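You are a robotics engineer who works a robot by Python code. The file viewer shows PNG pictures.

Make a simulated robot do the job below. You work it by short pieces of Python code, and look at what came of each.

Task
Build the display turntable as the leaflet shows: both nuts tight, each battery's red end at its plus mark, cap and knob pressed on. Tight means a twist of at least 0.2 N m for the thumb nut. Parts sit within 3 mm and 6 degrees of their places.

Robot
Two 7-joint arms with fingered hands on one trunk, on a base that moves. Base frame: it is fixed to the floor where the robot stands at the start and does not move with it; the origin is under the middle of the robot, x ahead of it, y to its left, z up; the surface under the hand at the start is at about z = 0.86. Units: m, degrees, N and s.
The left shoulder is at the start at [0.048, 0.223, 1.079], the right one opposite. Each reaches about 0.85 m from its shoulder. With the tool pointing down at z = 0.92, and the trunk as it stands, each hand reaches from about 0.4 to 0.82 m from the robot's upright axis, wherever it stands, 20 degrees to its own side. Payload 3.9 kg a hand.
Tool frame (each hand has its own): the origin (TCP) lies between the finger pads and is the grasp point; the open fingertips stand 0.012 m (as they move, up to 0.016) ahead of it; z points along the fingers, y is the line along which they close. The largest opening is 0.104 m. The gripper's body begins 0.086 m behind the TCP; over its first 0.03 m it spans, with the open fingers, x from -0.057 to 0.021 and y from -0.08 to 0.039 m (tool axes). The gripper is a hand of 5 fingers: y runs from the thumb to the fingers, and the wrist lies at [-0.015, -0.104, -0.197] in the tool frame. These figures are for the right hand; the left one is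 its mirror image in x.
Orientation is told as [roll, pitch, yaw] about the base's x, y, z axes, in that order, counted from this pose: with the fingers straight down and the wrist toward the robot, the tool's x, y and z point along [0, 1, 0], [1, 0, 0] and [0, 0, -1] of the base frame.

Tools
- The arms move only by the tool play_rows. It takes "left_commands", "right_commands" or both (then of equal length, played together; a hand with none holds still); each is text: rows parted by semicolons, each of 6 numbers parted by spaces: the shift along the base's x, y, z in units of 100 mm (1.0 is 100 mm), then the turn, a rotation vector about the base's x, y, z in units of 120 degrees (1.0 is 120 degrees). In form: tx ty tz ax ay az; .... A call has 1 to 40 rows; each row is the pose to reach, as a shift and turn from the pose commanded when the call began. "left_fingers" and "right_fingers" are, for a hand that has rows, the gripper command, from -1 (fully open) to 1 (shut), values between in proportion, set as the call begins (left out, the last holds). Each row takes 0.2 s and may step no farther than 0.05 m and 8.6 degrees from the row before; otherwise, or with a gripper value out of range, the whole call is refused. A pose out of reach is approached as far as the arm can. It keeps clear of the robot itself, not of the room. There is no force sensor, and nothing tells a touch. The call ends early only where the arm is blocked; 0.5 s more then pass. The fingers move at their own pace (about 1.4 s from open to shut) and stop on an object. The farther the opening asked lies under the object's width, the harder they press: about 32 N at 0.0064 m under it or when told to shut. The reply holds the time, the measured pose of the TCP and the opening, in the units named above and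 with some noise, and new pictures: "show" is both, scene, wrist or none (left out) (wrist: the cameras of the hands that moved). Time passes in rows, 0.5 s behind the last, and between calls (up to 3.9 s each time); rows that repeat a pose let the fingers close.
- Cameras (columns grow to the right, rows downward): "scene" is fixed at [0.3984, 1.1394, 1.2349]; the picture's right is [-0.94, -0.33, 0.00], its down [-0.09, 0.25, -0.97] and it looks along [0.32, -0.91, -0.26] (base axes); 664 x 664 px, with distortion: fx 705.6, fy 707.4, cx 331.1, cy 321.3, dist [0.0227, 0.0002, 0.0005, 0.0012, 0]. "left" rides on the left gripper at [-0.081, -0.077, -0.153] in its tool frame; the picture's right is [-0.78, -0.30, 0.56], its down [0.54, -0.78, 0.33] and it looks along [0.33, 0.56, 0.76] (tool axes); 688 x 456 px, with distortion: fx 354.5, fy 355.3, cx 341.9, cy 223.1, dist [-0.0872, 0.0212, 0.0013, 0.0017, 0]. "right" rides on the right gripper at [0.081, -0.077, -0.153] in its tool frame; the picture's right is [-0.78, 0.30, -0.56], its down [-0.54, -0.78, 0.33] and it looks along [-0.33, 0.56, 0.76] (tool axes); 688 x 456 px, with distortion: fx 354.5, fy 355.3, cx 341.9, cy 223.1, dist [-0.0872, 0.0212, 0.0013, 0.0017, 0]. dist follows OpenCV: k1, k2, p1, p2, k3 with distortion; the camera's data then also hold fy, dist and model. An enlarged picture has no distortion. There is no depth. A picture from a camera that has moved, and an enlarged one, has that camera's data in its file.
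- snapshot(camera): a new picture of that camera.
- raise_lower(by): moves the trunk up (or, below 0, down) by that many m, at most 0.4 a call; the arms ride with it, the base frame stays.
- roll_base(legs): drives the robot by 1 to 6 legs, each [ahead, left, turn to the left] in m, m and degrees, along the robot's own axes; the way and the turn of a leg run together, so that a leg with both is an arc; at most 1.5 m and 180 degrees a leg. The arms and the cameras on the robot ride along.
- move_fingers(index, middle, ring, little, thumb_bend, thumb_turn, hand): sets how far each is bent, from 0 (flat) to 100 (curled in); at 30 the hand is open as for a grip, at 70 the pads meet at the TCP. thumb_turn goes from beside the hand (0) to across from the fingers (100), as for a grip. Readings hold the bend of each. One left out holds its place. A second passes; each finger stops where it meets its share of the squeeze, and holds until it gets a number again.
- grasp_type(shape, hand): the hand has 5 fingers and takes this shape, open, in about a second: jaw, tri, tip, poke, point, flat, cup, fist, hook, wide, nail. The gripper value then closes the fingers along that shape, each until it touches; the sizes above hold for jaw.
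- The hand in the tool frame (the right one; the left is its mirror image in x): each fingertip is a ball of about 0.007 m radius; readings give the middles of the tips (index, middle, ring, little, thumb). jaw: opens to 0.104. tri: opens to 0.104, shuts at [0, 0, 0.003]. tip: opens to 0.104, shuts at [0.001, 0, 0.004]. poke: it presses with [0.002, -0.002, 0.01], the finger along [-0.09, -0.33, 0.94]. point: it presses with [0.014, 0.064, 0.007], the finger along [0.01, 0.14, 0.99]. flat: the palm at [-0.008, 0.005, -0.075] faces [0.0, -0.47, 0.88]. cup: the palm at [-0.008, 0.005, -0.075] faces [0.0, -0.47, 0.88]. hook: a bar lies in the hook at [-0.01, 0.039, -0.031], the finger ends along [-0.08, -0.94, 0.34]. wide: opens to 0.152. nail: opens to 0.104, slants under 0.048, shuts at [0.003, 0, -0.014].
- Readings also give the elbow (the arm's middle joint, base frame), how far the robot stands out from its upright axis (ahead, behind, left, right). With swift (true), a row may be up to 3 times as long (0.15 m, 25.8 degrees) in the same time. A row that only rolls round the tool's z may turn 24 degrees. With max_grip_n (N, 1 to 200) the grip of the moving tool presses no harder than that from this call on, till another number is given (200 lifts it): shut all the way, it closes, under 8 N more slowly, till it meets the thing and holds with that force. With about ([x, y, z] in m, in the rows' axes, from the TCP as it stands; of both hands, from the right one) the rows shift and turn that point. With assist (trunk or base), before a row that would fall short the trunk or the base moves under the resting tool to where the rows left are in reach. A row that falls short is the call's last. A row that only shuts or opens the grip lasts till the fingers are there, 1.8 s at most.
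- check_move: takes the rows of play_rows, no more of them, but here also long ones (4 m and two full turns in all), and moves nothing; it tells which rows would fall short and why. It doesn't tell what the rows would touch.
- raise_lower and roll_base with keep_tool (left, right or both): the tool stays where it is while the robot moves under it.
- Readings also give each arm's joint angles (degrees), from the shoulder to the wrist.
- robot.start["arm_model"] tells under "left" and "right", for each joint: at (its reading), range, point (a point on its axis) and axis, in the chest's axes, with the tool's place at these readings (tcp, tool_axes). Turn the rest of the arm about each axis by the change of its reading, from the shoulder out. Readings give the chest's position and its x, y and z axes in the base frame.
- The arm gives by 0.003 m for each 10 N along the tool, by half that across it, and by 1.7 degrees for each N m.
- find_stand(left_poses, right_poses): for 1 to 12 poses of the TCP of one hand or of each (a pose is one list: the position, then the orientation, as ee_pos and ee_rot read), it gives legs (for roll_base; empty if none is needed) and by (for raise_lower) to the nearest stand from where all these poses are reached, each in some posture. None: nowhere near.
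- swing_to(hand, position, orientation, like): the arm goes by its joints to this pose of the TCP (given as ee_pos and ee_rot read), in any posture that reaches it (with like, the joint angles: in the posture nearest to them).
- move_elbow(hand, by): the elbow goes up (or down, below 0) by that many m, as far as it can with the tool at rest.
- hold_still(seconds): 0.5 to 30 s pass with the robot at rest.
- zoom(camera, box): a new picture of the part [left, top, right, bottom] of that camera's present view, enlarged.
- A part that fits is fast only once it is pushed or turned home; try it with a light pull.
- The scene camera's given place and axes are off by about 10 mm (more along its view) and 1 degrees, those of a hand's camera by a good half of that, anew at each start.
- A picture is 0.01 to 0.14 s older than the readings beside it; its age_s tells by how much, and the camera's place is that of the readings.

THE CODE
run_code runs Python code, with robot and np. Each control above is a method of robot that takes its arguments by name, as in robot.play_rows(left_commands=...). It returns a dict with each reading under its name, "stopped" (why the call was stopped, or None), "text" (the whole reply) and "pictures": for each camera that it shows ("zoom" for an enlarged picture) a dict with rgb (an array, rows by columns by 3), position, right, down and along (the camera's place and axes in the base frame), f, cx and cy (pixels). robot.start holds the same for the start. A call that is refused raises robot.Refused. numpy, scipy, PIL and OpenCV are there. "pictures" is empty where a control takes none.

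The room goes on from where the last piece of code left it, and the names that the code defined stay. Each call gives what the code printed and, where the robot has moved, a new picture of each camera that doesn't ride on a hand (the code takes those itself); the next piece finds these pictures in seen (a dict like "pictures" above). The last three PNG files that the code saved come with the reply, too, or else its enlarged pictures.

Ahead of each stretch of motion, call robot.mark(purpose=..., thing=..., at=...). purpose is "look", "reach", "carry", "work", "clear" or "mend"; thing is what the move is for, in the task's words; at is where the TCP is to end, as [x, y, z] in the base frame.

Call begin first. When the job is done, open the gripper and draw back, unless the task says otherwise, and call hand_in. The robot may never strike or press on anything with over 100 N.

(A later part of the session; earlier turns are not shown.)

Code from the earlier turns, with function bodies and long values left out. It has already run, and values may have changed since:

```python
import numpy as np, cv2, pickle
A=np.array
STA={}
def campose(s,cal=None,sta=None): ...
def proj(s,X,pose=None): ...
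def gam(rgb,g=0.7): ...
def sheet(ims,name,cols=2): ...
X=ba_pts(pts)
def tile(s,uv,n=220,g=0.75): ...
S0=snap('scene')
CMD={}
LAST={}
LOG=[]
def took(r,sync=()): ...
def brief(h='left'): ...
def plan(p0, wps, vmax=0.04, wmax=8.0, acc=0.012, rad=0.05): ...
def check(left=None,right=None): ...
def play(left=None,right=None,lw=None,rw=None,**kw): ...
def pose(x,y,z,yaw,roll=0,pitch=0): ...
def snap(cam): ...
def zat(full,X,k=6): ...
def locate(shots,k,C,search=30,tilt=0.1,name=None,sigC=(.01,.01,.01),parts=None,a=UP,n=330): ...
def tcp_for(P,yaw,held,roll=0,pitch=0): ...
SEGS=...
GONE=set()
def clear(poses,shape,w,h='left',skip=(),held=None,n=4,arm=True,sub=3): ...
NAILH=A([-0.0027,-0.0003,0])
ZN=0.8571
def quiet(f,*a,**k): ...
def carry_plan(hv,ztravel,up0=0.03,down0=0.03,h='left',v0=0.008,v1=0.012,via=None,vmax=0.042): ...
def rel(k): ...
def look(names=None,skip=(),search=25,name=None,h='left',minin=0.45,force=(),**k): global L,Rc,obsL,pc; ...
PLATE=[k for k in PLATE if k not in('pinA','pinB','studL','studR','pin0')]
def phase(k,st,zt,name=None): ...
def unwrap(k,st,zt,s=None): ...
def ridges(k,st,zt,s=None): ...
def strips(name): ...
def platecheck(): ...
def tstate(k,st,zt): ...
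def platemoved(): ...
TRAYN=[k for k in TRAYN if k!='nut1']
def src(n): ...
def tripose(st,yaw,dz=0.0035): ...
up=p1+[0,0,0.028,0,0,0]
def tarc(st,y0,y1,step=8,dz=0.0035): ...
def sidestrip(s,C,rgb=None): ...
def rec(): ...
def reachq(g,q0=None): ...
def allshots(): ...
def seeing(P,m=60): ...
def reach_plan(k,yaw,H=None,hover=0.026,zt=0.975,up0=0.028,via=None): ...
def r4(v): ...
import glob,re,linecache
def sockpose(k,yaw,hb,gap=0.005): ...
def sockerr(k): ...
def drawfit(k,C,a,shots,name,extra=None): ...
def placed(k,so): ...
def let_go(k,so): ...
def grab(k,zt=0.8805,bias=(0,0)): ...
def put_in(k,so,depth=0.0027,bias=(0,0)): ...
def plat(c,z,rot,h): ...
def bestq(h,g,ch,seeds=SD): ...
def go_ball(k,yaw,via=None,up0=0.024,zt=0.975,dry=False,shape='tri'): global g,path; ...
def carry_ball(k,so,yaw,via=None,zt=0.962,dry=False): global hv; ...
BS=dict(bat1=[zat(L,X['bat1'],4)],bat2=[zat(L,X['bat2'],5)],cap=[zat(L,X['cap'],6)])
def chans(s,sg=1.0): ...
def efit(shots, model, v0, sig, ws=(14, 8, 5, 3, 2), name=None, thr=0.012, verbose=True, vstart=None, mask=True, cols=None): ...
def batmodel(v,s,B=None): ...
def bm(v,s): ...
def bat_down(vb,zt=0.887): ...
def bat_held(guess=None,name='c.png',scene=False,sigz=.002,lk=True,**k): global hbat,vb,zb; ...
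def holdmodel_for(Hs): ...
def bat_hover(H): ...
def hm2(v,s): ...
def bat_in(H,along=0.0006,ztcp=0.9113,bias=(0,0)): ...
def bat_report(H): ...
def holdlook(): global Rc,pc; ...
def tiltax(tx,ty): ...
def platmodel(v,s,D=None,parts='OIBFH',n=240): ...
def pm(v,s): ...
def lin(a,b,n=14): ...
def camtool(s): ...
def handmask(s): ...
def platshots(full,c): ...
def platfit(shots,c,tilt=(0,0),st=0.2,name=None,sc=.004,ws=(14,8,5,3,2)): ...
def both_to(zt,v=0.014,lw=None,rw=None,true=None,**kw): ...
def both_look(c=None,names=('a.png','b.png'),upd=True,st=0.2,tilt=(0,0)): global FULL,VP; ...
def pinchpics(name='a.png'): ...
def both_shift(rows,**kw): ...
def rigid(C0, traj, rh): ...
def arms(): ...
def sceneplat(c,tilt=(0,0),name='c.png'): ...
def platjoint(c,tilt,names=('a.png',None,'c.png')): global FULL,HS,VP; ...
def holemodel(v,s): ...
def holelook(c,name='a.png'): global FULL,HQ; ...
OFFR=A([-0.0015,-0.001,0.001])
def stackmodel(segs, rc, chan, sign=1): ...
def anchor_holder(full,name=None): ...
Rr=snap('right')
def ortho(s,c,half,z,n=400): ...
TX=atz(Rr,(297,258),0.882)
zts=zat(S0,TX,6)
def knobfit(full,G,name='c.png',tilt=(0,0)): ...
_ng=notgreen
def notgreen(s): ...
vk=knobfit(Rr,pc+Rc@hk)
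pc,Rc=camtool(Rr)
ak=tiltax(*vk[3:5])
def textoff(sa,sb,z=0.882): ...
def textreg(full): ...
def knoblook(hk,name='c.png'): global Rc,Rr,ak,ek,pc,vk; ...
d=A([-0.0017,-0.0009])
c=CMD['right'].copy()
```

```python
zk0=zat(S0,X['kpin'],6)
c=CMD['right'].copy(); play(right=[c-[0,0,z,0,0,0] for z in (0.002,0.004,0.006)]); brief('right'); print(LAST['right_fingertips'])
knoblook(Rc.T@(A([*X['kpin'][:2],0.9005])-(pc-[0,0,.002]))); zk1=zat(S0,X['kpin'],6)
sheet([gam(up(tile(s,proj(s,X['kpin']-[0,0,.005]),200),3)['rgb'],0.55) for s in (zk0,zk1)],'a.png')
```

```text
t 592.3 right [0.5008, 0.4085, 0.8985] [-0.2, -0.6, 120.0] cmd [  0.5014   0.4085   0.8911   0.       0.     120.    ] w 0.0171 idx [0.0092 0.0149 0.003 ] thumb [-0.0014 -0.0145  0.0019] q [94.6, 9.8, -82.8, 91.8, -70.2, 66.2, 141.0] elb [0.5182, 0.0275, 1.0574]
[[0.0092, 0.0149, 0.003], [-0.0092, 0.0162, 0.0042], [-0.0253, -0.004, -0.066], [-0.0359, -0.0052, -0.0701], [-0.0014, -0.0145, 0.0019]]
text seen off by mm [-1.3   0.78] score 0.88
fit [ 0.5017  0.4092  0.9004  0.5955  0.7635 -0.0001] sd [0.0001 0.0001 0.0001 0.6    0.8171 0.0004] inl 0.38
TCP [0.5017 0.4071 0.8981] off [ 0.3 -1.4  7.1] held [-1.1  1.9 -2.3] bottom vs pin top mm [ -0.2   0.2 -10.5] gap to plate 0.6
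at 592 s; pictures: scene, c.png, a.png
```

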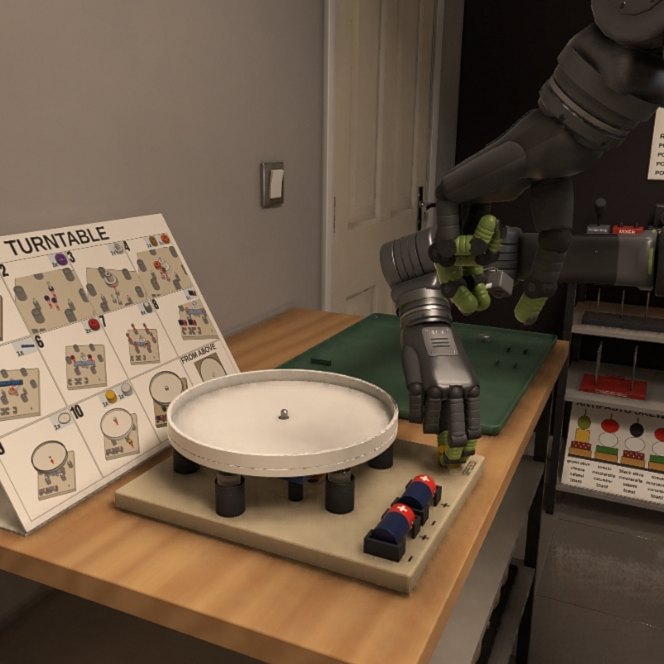

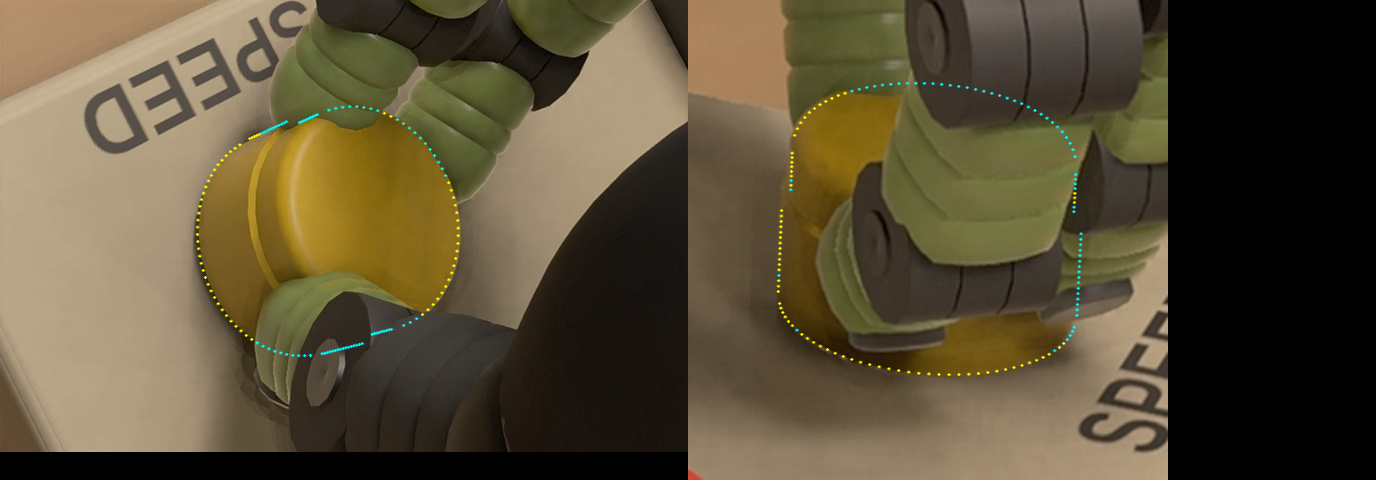

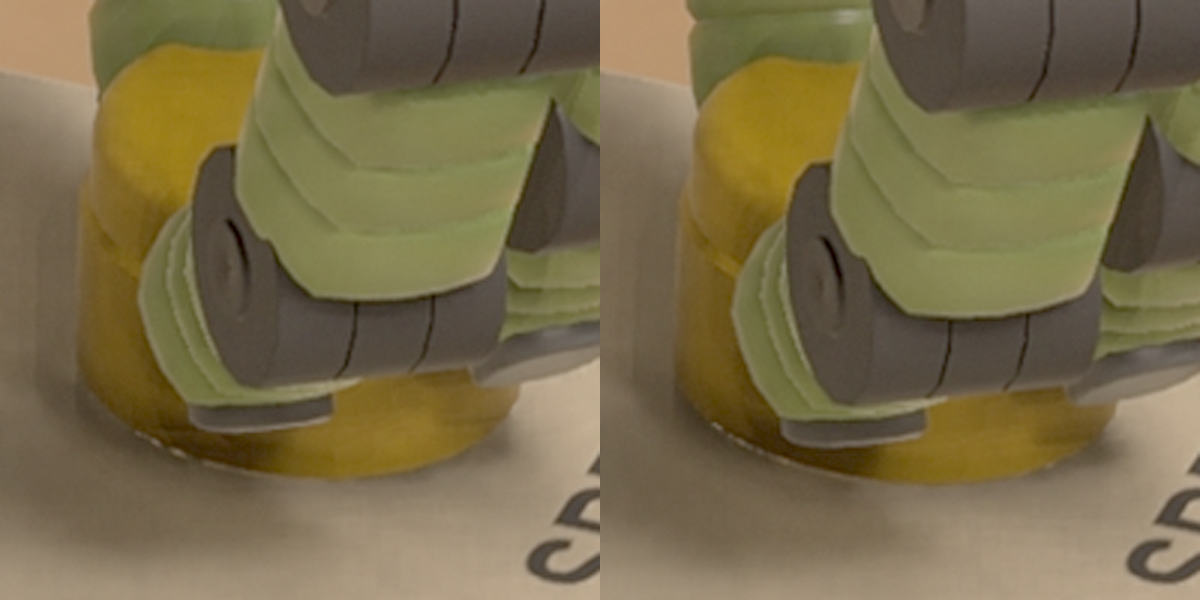

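```python
def shift_between(s0,s1,P,n=60):
    uv=proj(s0,P); a_=tile(s0,uv,n)['rgb'].astype(np.float32); b_=tile(s1,uv,n)['rgb'].astype(np.float32)
    f=lambda I:cv2.GaussianBlur(np.log(I[...,0]+I[...,1]+10)-np.log(2*I[...,2]+10),(0,0),1.0).mean(1)
    pa,pb=np.gradient(f(a_)),np.gradient(f(b_)); cen=lambda p:(lambda w:(w*np.arange(len(p))).sum()/w.sum())(np.clip(-p-0.4*(-p).max(),0,None))
    return cen(pb)-cen(pa)
PB=A([*(X['kpin'][:2]+0.014*A([-0.16,0.987])),0.8826])
c=CMD['right'].copy(); play(right=[c-[0,0,z,0,0,0] for z in (0.0015,0.003)]); brief('right'); zk2=zat(S0,X['kpin'],6)
print('bottom edge moved down px (5 px/mm): 9->25 N %.1f, 25->35 N %.1f'%(shift_between(zk0,zk1,PB,24),shift_between(zk1,zk2,PB,24)))
c=CMD['right'].copy(); top=0.9008
play(right=[np.r_[c[:2],z,c[3:]] for z in (c[2]+0.004,c[2]+0.008,0.899,top)]); brief('right'); zk3=zat(S0,X['kpin'],6)
print('pull: %.1f px'%shift_between(zk2,zk3,PB,24))
knoblook(Rc.T@(A([*X['kpin'][:2],0.9005])-(pc+[0,0,.002])))
sheet([gam(up(tile(s,proj(s,X['kpin']-[0,0,.005]),200),3)['rgb'],0.55) for s in (zk2,zk3)],'a.png')
```

```text
t 593.1 right [0.5007, 0.4085, 0.898] [-0.3, -0.6, 120.0] cmd [  0.5014   0.4085   0.8881   0.       0.     120.    ] w 0.0172 idx [0.0086 0.0133 0.0024] thumb [-0.0014 -0.0145  0.0019] q [94.6, 9.8, -82.8, 91.7, -70.3, 66.1, 140.9] elb [0.5182, 0.0275, 1.0574]
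bottom edge moved down px (5 px/mm): 9->25 N 1.7, 25->35 N -0.2
t 594.2 right [0.5016, 0.4091, 0.8987] [0.2, -0.2, 120.1] cmd [  0.5014   0.4085   0.9008   0.       0.     120.    ] w 0.015 idx [0.0094 0.0131 0.0047] thumb [ 0.0007 -0.0126  0.0019] q [95.0, 9.6, -82.8, 91.5, -69.9, 66.9, 141.1] elb [0.52, 0.0249, 1.0614]
pull: -0.3 px
text seen off by mm [-0.91  1.56] score 0.87
fit [0.5017 0.4092 0.9005 0.4105 0.9376 0.    ] sd [0.0001 0.0001 0.0001 0.6034 0.8    0.0004] inl 0.37
TCP [0.5022 0.4067 0.8985] off [ 0.7 -1.8 -2.3] held [-0.8  2.4 -1.9] bottom vs pin top mm [ -0.2   0.1 -10.4] gap to plate 0.7
at 594 s; pictures: scene, c.png, a.png
```

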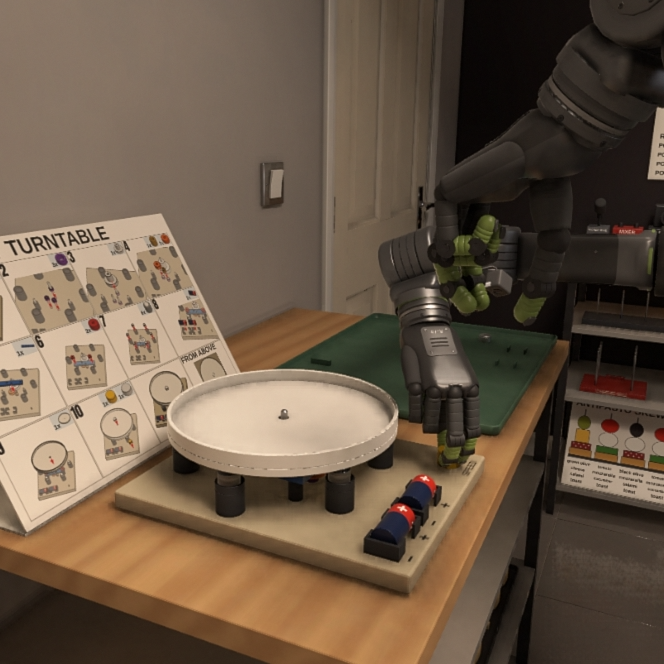

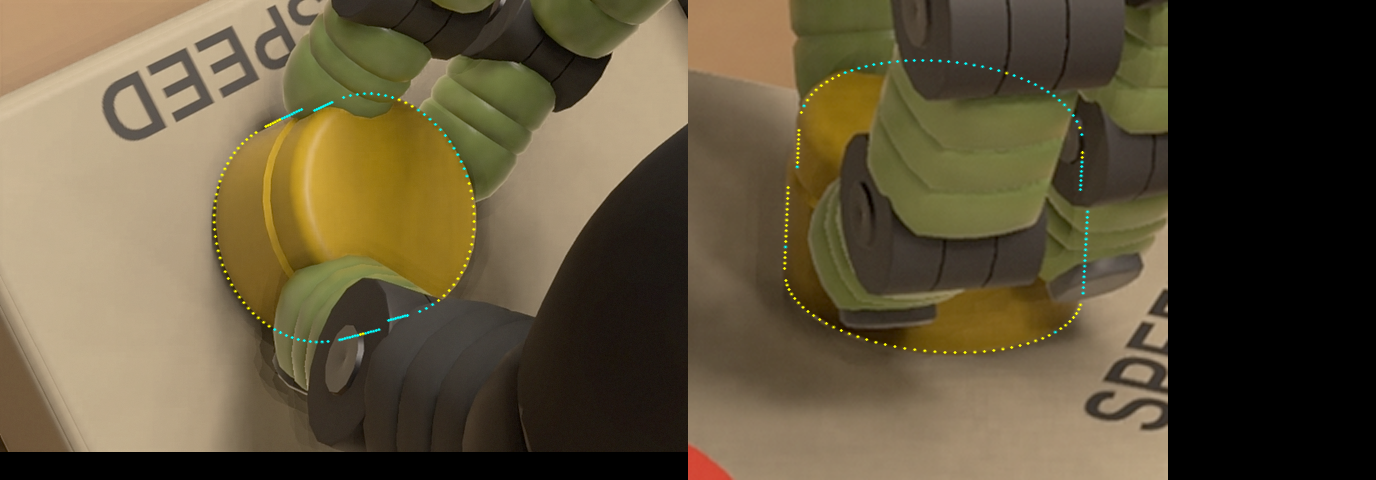

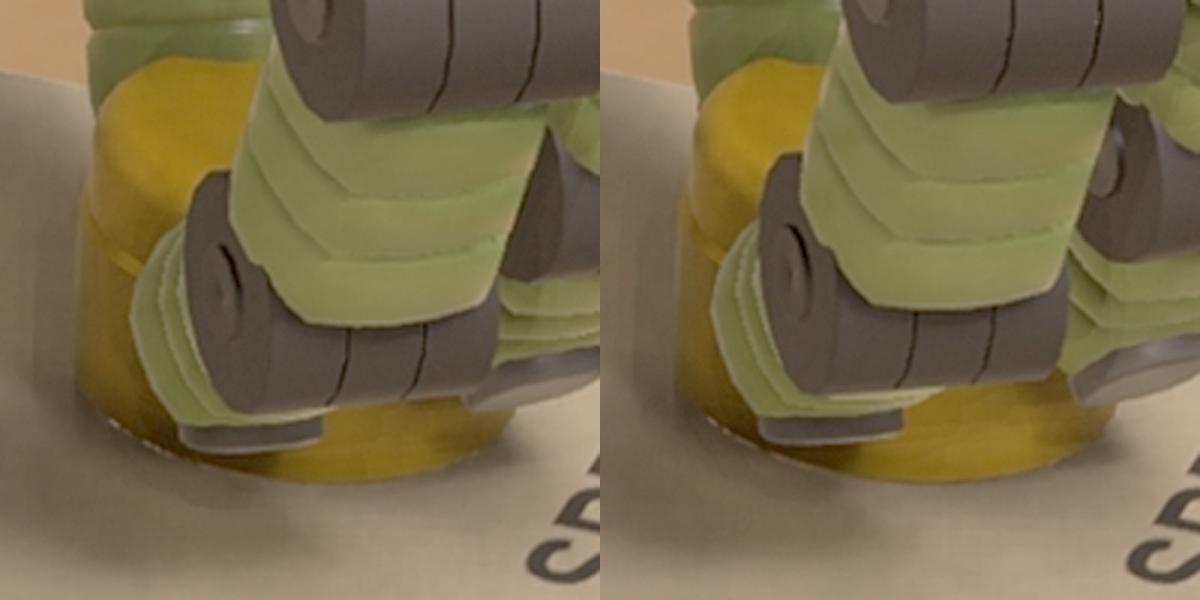

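```python
robot.mark(purpose='clear',thing='knob',at=r4(CMD['right']))
c=CMD['right'].copy(); play(right=[c-[0,0,0.001,0,0,0]],rw=0.036,max_grip_n=200); brief('right')
X['knob']=A([*X['kpin'][:2],0.9005]); GONE.discard('knob'); TRAYN.remove('knob'); PLATE.remove('kpin')
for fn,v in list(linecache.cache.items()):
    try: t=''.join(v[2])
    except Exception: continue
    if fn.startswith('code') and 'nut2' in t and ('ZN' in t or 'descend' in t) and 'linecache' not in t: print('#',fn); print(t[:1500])
print(ZN,NAILH)
for i,r in enumerate(LOG):
    if r.get('left_shape')=='nail' and r['left_ee_pos'][2]<0.865: print(i,r['left_ee_pos'],r['left_gripper_width'],r['left_fingertips'][0],r['left_fingertips'][4])
```

```text
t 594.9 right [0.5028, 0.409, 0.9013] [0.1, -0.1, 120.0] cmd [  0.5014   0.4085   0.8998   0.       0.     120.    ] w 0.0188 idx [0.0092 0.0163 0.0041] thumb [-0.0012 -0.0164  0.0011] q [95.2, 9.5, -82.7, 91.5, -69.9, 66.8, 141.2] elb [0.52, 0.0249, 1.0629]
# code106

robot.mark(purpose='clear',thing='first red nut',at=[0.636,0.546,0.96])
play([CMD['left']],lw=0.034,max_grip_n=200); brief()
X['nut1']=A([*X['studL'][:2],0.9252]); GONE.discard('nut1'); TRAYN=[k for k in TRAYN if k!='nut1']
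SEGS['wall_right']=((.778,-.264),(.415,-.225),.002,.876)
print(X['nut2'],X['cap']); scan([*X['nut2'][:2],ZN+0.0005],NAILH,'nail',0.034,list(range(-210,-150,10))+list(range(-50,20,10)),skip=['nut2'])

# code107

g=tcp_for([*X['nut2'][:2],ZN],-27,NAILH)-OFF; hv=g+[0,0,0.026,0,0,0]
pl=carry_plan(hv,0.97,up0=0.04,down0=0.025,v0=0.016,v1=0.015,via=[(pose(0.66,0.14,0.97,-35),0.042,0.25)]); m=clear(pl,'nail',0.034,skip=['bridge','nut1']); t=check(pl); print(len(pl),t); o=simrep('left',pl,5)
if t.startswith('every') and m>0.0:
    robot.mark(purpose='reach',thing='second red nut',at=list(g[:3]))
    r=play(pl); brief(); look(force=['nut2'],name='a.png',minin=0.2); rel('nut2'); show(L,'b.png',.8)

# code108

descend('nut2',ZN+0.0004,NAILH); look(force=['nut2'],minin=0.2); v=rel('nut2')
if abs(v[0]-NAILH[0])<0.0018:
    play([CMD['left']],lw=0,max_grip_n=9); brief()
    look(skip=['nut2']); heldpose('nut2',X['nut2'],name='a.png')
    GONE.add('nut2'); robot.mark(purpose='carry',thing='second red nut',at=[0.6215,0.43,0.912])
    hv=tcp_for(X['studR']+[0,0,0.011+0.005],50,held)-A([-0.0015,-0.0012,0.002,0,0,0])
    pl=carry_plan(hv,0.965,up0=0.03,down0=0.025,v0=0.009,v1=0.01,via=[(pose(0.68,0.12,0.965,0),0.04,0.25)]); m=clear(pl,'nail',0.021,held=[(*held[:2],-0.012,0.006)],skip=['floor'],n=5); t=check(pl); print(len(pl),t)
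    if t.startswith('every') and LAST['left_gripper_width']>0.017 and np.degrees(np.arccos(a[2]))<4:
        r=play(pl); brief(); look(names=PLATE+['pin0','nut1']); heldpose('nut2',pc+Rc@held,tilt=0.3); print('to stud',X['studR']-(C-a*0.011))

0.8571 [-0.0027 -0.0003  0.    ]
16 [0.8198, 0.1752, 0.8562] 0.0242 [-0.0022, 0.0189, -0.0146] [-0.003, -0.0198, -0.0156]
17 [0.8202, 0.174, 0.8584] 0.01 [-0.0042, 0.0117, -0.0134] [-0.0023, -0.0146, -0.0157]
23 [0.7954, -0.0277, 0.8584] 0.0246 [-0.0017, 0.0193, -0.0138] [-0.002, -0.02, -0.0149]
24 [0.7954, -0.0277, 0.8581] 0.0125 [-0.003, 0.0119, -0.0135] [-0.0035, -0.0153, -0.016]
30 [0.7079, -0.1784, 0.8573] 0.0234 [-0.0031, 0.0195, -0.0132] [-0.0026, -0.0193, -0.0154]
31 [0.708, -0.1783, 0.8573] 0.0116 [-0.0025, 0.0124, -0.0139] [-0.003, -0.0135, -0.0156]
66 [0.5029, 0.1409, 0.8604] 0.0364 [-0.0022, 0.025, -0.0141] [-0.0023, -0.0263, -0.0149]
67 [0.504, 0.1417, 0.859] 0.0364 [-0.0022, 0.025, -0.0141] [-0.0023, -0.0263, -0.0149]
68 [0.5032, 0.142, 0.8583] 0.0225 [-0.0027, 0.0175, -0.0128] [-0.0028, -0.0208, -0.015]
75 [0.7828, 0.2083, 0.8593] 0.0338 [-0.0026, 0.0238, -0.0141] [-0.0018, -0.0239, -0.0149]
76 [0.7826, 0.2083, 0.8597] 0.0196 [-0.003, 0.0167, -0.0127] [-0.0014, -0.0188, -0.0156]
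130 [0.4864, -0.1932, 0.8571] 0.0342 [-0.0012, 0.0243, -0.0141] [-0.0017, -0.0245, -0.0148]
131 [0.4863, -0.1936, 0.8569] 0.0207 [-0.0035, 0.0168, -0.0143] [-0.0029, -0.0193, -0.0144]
at 595 s; pictures: scene
```

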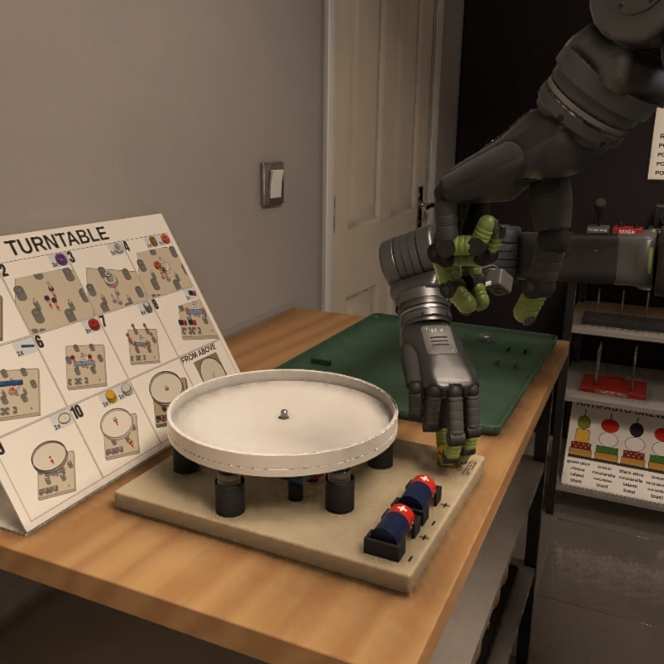

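```python
play(right=[CMD['right']],rw=0.036); brief('right')
SEGS['ribs_b2']=((.4895,-.114),(.487,-.138),.002,.873)
NH=A([0.0027,-0.0003,0.0])
for y in (30,45,60,75,90):
    g=tcp_for([*X['cap'][:2],ZN+.0005],y,NH); print(y,quiet(clear,[g,g],'nail',0.033,h='right',arm=False,skip=('cap',),n=3,sub=1)[1])
g=tcp_for(A([*X['cap'][:2],ZN])-OFFR,60,NH); hv=g+[0,0,0.055,0,0,0]
pr=carry_plan(hv,0.955,up0=0.026,down0=0.01,h='right',v0=0.016,v1=0.02)
m=clear(pr[1:],'tri',0.036,h='right'); t=check(None,np.r_[pr,[g+[0,0,.02,0,0,0],g]]); print(t,len(pr)); clear([hv,hv],'tri',0.104,h='right',arm=False)
```

```text
t 595.6 right [0.5027, 0.4092, 0.901] [0.2, -0.1, 120.0] cmd [  0.5014   0.4085   0.8998   0.       0.     120.    ] w 0.0362 idx [0.0091 0.0252 0.004 ] thumb [-0.0006 -0.0264  0.0029] q [95.2, 9.5, -82.8, 91.5, -70.0, 66.9, 141.3] elb [0.5181, 0.0264, 1.064]
30 clear mm: floor 0.1@0, wall_right 18.9@0, ribs_b2 52.7@0
45 clear mm: floor 0.1@0, wall_right 10.7@0, ribs_b2 58.7@0
60 clear mm: floor 0.1@0, wall_right 5.1@0, ribs_b2 59.8@0
75 clear mm: floor 0.1@0, wall_right 2.4@0, ribs_b2 53.7@0
90 clear mm: floor 0.1@0, wall_right 2.8@0, ribs_b2 44.2@0
ik err 0.0 mm; joint margins [70. 33. 66. 26. 96. 35. 20.] end q [ 91.  94. -78.  96. -58.  74. 122.] elbow z min 1.079
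clear mm: knob 19.3@0, rim 21.8@0, cap 25.8@17, kpin 30.1@0
every row is in reach 19
clear mm: wall_right 23.3@0, floor 34.5@0, cap 47.2@0, ribs_b2 76.4@0
at 596 s; pictures: scene
```

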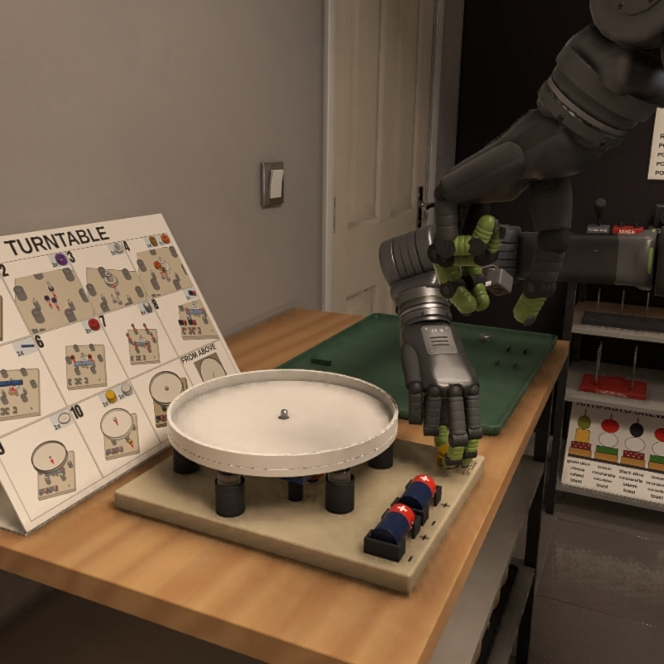

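```python
g=tcp_for(A([*X['cap'][:2],ZN])-OFFR,48,NH); hv=g+[0,0,0.055,0,0,0]
pr=carry_plan(hv,0.955,up0=0.026,down0=0.01,h='right',v0=0.016,v1=0.02)
m=clear(pr[1:],'tri',0.036,h='right'); t=check(None,np.r_[pr,[g+[0,0,.02,0,0,0],g]]); print(t,len(pr))
if m>0.004 and 'every row is in reach' in t:
    robot.mark(purpose='reach',thing='cap',at=r4(g))
    play(right=pr); took(robot.grasp_type(shape='nail',hand='right'))
    play(right=plan(CMD['right'],[(g+[0,0,0.020,0,0,0],0.008)],acc=0.006),rw=0.033); brief('right'); print(LAST['right_fingertips'])
    Rr=snap('right'); pc,Rc=camtool(Rr); zc=zat(Rr,X['cap']-[0,0,.004],5); zcs=zat(S0,X['cap'],6); zkn=zat(S0,X['knob'],6)
    sheet([gam(zc['rgb'],0.6),gam(up(tile(zcs,proj(zcs,X['cap']),150),3)['rgb'],0.6),gam(up(tile(zkn,proj(zkn,X['knob']-[0,0,.008]),226),2)['rgb'])],'a.png',3)
```

```text
ik err 0.0 mm; joint margins [70. 33. 66. 23. 96. 41. 16.] end q [ 93.  97. -81. 101. -63.  68. 135.] elbow z min 1.079
clear mm: knob 19.3@0, rim 21.8@0, cap 25.7@17, kpin 30.1@0
every row is in reach 19
t 603.4 right [0.5432, -0.1791, 0.8773] [0.0, 0.0, 47.7] cmd [ 0.5441 -0.1795  0.8761  0.      0.     48.    ] w 0.0337 idx [ 0.0013  0.0243 -0.0145] thumb [ 0.002  -0.0253 -0.0137] q [88.6, 98.1, -81.9, 102.1, -62.5, 61.7, 132.1] elb [0.182, -0.2834, 1.0799]
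[[0.0013, 0.0243, -0.0145], [-0.0091, -0.0027, -0.0469], [-0.0255, -0.0077, -0.0549], [-0.0358, -0.0095, -0.0625], [0.002, -0.0253, -0.0137]]
at 603 s; pictures: scene
```

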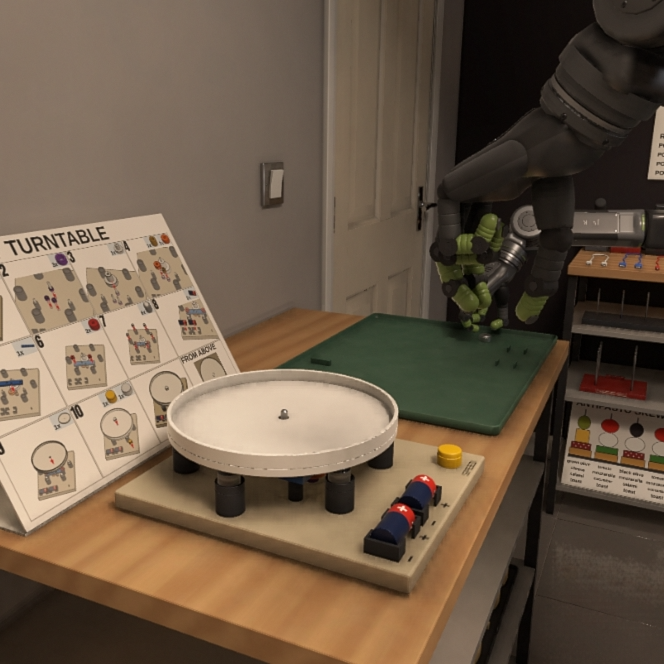

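```python
look(names=[],force=['cap'],h='right',name='b.png',minin=0.2); rel('cap')
sheet([gam(zc['rgb'],0.6),gam(up(tile(zcs,proj(zcs,X['cap']),150),3)['rgb'],0.6),gam(up(tile(zkn,proj(zkn,X['knob']-[0,0,.008]),226),2)['rgb'])],'a.png',2)
```

```text
right inliers {'cap': 0.69}
  sta mm [ 1.3 -0.3 -2.1] deg [-0.02  0.03 -0.01]
TCP [ 0.545  -0.1808  0.8731] [-0.1   0.15 47.76] off [ 0.9 -1.3 -3. ]
cap in tool mm [ 4.7 -1.7 -2.3]
at 603 s; pictures: b.png, a.png
```

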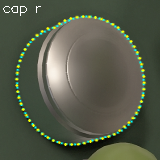

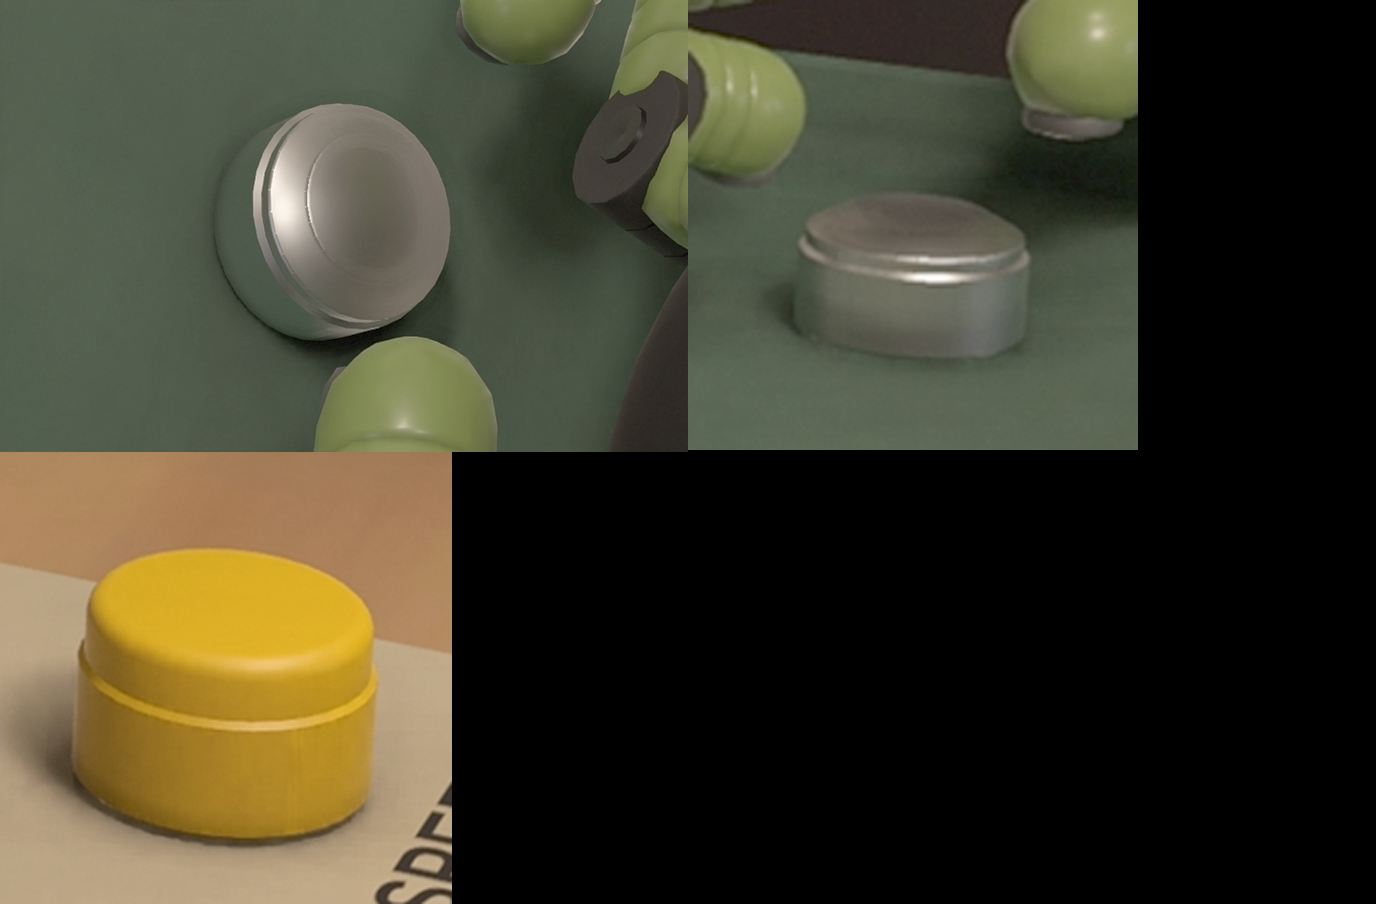

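```python
pc,Rc=camtool(Rr); print(pc)
Cc,_=locate([zc],'cap',X['cap'],search=40,tilt=None,sigC=(.01,.01,.0001)); print('in tool',np.round(Rc.T@(Cc-pc)*1000,1))
CAP=dict(r=.0115,h1=.0085,r2=.0108,h2=.0100)
def capmodel(v,s,D=None):
    D=CAP if D is None else D; c=A(v[:3]); a=tiltax(v[3],v[4]); d=campose(s)[0]-c; e1=d-a*(d@a); Dd=np.linalg.norm(e1); e1/=Dd; e2=np.cross(a,e1); out=[]   # c: centre of the underside
    rad=lambda t:np.cos(t)[...,None]*e1+np.sin(t)[...,None]*e2; t0=np.arccos(D['r']/Dd)
    for sg in (1,-1):
        n=rad(A(sg*t0)); P=c+n*D['r']+np.linspace(.001,D['h1']-.0008,10)[:,None]*a; out.append((P,P+n*.001,'lum',0))
    n=rad(np.linspace(-t0*.93,t0*.93,40)); P=c+n*D['r']; out.append((P,P+n*.001-a*.001,'lum',0))
    P=c+n*D['r']+a*D['h1']; out.append((P,P+n*.001-a*.001,'lum',1))
    lim=np.pi-t0*1.05 if s['cam']!='scene' else None
    if lim: n=rad(np.pi+np.linspace(-lim,lim,40)); P=c+n*D['r2']+a*D['h2']; out.append((P,P+n*.001+a*.001,'lum',0))
    return out
zcs3=up(tile(zcs,proj(zcs,X['cap']),150),3)
def cm(v,s):
    vv=A([v[0],v[1],0.8646,0,0])
    if s['cam']=='right': vv[:3]+=v[6:9]
    return capmodel(vv,s,dict(r=v[2],h1=v[3],r2=v[4],h2=v[5]))
vcap=efit([zc,zcs3,BS['cap'][0]],cm,[*X['cap'][:2],.0115,.0083,.0108,.0102,*(Cc-X['cap'])[:2],0],[.002,.002,.0005,.001,.0005,.001,.0015,.0015,.0007],ws=(12,8,5,3),name='a.png',mask=False,cols=2,thr=0.008)
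print('cap underside in tool',np.round(Rc.T@(np.r_[vcap[:2],0.8646]+vcap[6:9]-pc)*1000,1))
```

```text
[ 0.5437 -0.1804  0.8752]
cap at [ 0.5399 -0.1787  0.8754] tilt deg (toward x,y) [-0.  0.] sd [0.2 0.1 0.1] inl [0.36]
in tool [ 4.  -1.3 -0.2]
fit [ 0.5402 -0.1786  0.012   0.0081  0.0112  0.0105  0.0006  0.0002  0.    ] sd [0.0001 0.0002 0.0001 0.0001 0.0001 0.0002 0.0004 0.0002 0.0005] inl 0.74
cap underside in tool [ 3.6 -0.5 10.6]
at 603 s; pictures: a.png
```

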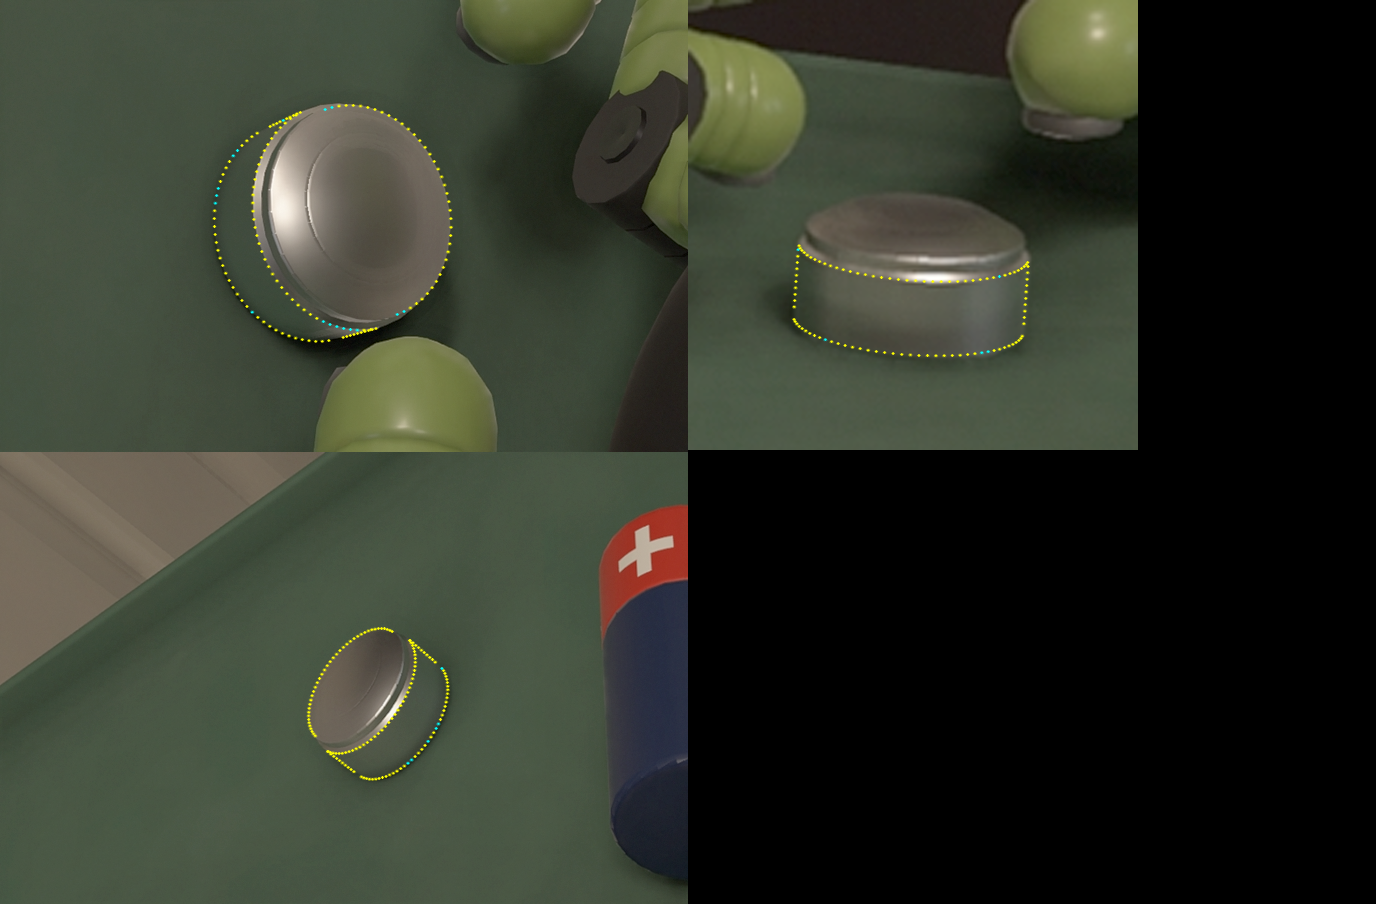

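```python
CAP.update(r=.012,h1=.0081,r2=.0112,h2=.0105)
def capfit(shots,G,name='c.png',tilt=(0,0),st=3,sc=(.002,.002,.002),ws=(20,12,8,5,3)):
    return efit(shots,capmodel,[*G,*tilt],[*sc,st,st],ws=ws,name=name,cols=2,thr=0.008)
c=CMD['right'].copy(); d=Rc@A([0.0036-0.0024,-0.0005+0.0003,0]); d=np.r_[d[:2],-0.0186,0,0,0]
play(right=plan(c,[(c+d*[1,1,0.45,0,0,0],0.007,0.005),(c+d,0.006)],acc=0.005)); brief('right')
Rr=snap('right'); pc,Rc=camtool(Rr); G=np.r_[X['cap'][:2],0.8646]; v=capfit([zat(Rr,G+[0,0,.005],5)],G,st=0.2); print('underside in tool',np.round(Rc.T@(v[:3]-pc)*1000,1),pc)
```

```text
t 604.5 right [0.5429, -0.1792, 0.857] [0.0, 0.0, 47.7] cmd [ 0.5431 -0.1788  0.8575  0.      0.     48.    ] w 0.0332 idx [ 0.0013  0.0243 -0.0145] thumb [ 0.002  -0.0253 -0.0137] q [86.9, 98.2, -83.8, 102.4, -62.1, 58.4, 130.3] elb [0.1828, -0.2836, 1.0814]
fit [ 0.5412 -0.1775  0.863  -0.0034 -0.0078] sd [0.0005 0.0001 0.0006 0.1952 0.1947] inl 0.32
underside in tool [ 0.3  1.1 -6.9] [ 0.5407 -0.1785  0.8561]
at 605 s; pictures: scene, c.png
```

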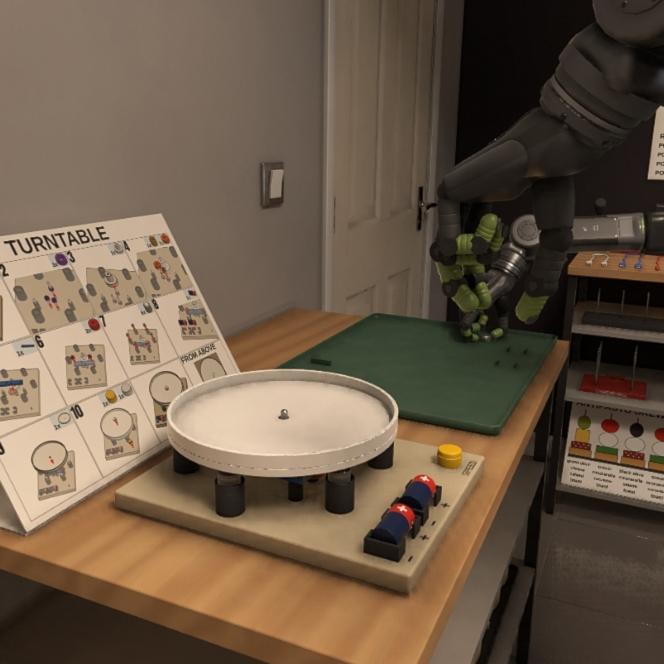

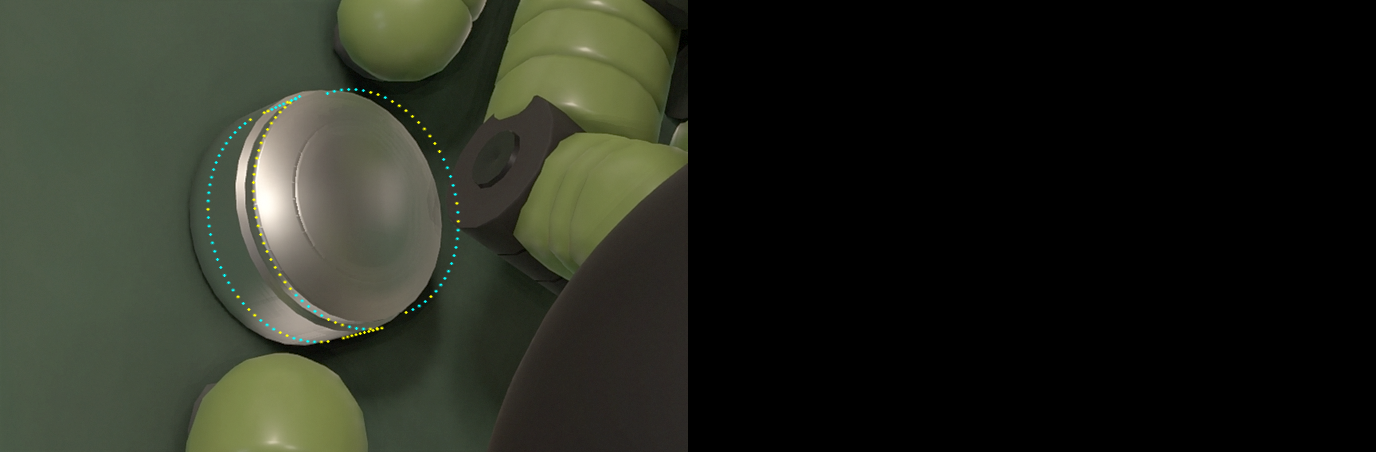

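```python
def capfit(shots,G,name='c.png',tilt=(0,0),st=3,sc=(.002,.002,.002),spread=0.002):
    best=None; P0_,R0_=campose(shots[0])
    for i in (-1,0,1):
        for j in (-1,0,1):
            st0=np.r_[G+spread*(i*R0_[:,0]+j*R0_[:,1]),tilt]
            v,t=quiet(efit,shots,capmodel,[*G,*tilt],[*sc,st,st],ws=(10,6,4,3),thr=0.008,vstart=st0); s_=float(t.split('inl')[-1])
            if best is None or s_>best[0]: best=(s_,v)
    return efit(shots,capmodel,[*G,*tilt],[*sc,st,st],ws=(4,3,2.5),name=name,cols=2,thr=0.008,vstart=best[1])
zc=zat(Rr,G+[0,0,.005],5); v=capfit([zc],G,st=0.2); print('underside in tool',np.round(Rc.T@(v[:3]-pc)*1000,1))
```

```text
fit [ 0.5391 -0.1773  0.863   0.0129  0.0051] sd [0.0004 0.0001 0.0005 0.1934 0.1956] inl 0.43
underside in tool [ 2.  -0.2 -6.8]
at 605 s; pictures: c.png
```

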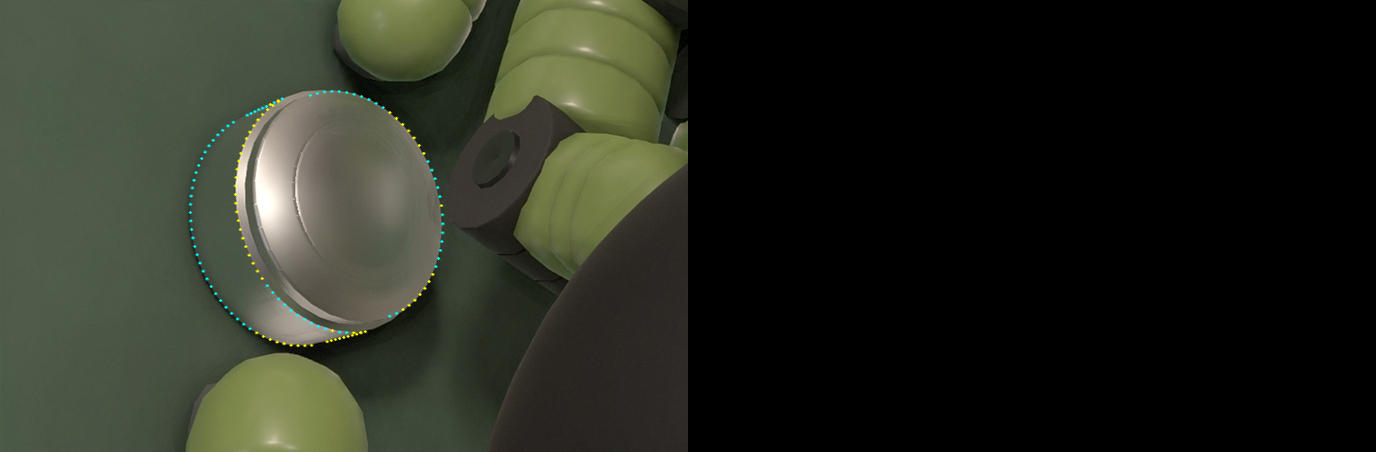

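```python
notgreen_strict=notgreen; notgreen=_ng
play(right=[CMD['right']],rw=0,max_grip_n=8); brief('right')
Rr=snap('right'); pc,Rc=camtool(Rr); G=pc+Rc@A([.0022,-.0003,-.007]); zc=zat(Rr,G+[0,0,.005],5); v=capfit([zc],G,st=3,sc=(.002,.002,.001)); hc=Rc.T@(v[:3]-pc); print('underside in tool',np.round(hc*1000,1))
hv=tcp_for(X['pin0']+[0,0,0.004]-A([0.0,-0.001,-0.0005]),82,hc)
pr=carry_plan(hv,0.968,up0=0.03,down0=0.012,h='right',v0=0.008,v1=0.008)
m=clear(pr[2:],'nail',0.02,h='right',skip=('cap','pin0'),held=[(0.002,0,-0.012,0.006)],n=5); t=check(None,np.r_[pr,[hv-[0,0,.016,0,0,0]]]); print(t,len(pr)); print(np.round(pr[-7:],3))
```

```text
t 606.1 right [0.5427, -0.1794, 0.8571] [0.0, 0.0, 47.7] cmd [ 0.5431 -0.1788  0.8575  0.      0.     48.    ] w 0.0187 idx [ 0.0032  0.0159 -0.0136] thumb [ 0.0023 -0.0182 -0.0147] q [86.9, 98.2, -83.8, 102.4, -62.1, 58.4, 130.3] elb [0.1828, -0.2836, 1.0814]
fit [ 0.5384 -0.1771  0.8639  0.2559  0.4366] sd [0.0004 0.0001 0.0005 0.6263 0.8444] inl 0.52
underside in tool [ 2.5 -0.3 -7.7]
ik err 16.9 mm; joint margins [66. 14. 64. 31. 82. 41.  0.] end q [102.  -9. -82.  46. -77.  64. 154.] elbow z min 1.077
clear mm: platter 11.8@20, hub 20.7@20, rim 21.4@15, floor 25.3@0, wall_right 29.5@0
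every row is in reach 23
[[ 0.641  0.309  0.968  0.     0.    73.103]
 [ 0.649  0.35   0.968  0.     0.    75.197]
 [ 0.658  0.39   0.968  0.     0.    77.29 ]
 [ 0.666  0.431  0.968  0.     0.    79.367]
 [ 0.672  0.463  0.965  0.     0.    81.015]
 [ 0.676  0.48   0.955  0.     0.    81.905]
 [ 0.676  0.482  0.945  0.     0.    82.   ]]
at 606 s; pictures: scene, c.png
```

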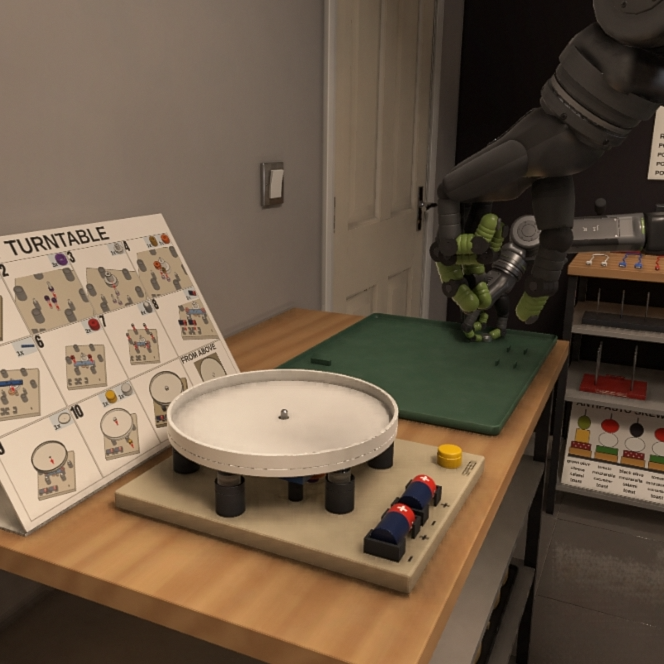

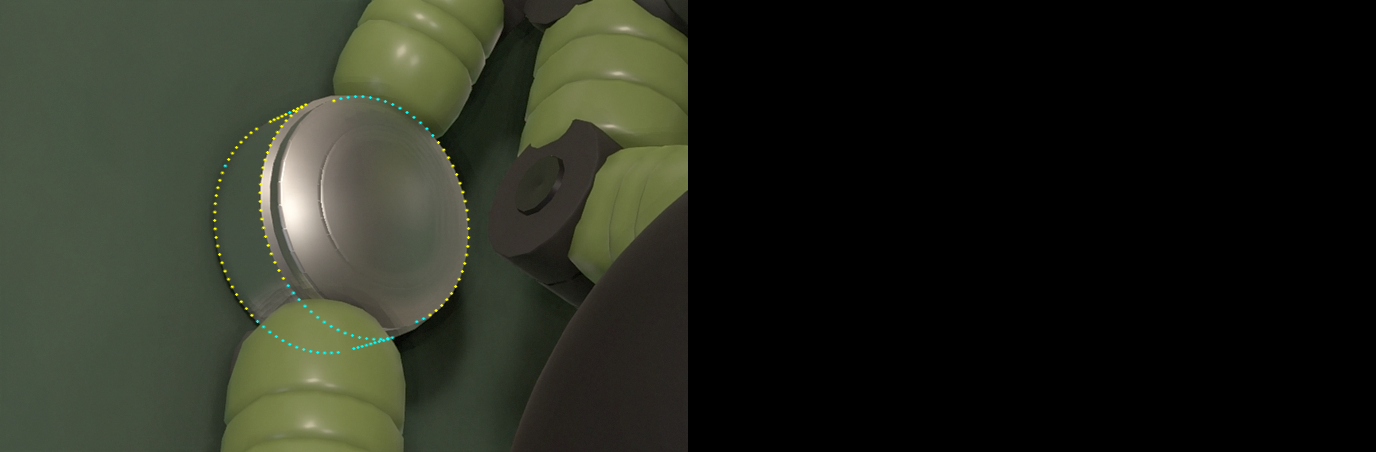

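```python
hv=tcp_for(X['pin0']+[0,0,0.004]-A([0.0,-0.001,-0.0005]),84,hc)
pr=carry_plan(hv,0.968,up0=0.03,down0=0.012,h='right',v0=0.008,v1=0.008,via=[(pose(0.592,0.07,0.968,86),0.04,0.15)])
m=clear(pr[2:],'nail',0.02,h='right',skip=('cap','pin0'),held=[(0.002,0,-0.012,0.006)],n=5); t=check(None,np.r_[pr,[hv-[0,0,.016,0,0,0]]]); print(t,len(pr))
if m>0.004 and 'every row is in reach' in t:
    robot.mark(purpose='carry',thing='cap',at=r4(hv-[0,0,0.012,0,0,0]))
    play(right=pr); GONE.add('cap'); brief('right')
    Rr=snap('right'); Ll=snap('left'); pc,Rc=camtool(Rr); G=pc+Rc@hc
    sheet([gam(Rr['rgb']),gam(zat(Rr,G,4.5)['rgb']),gam(zat(Ll,G,6)['rgb']),gam(up(tile(zat(S0,G,6),(332,332),226),2)['rgb'])],'a.png')
```

```text
ik err 0.0 mm; joint margins [67. 13. 66. 38. 86. 38. 11.] end q [101. -10. -80.  45. -78.  66. 151.] elbow z min 1.075
clear mm: platter 11.8@20, hub 20.7@20, rim 21.3@15, floor 25.6@0, wall_right 29.7@0
every row is in reach 23
t 611.9 right [0.6764, 0.4823, 0.9436] [-0.1, -0.1, 84.0] cmd [ 0.676   0.482   0.9455  0.      0.     84.    ] w 0.0184 idx [ 0.0032  0.0159 -0.0136] thumb [ 0.002  -0.0181 -0.0141] q [103.3, -7.9, -86.0, 48.1, -71.4, 62.5, 152.0] elb [0.506, 0.1234, 1.1106]
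at 612 s; pictures: scene, a.png
```

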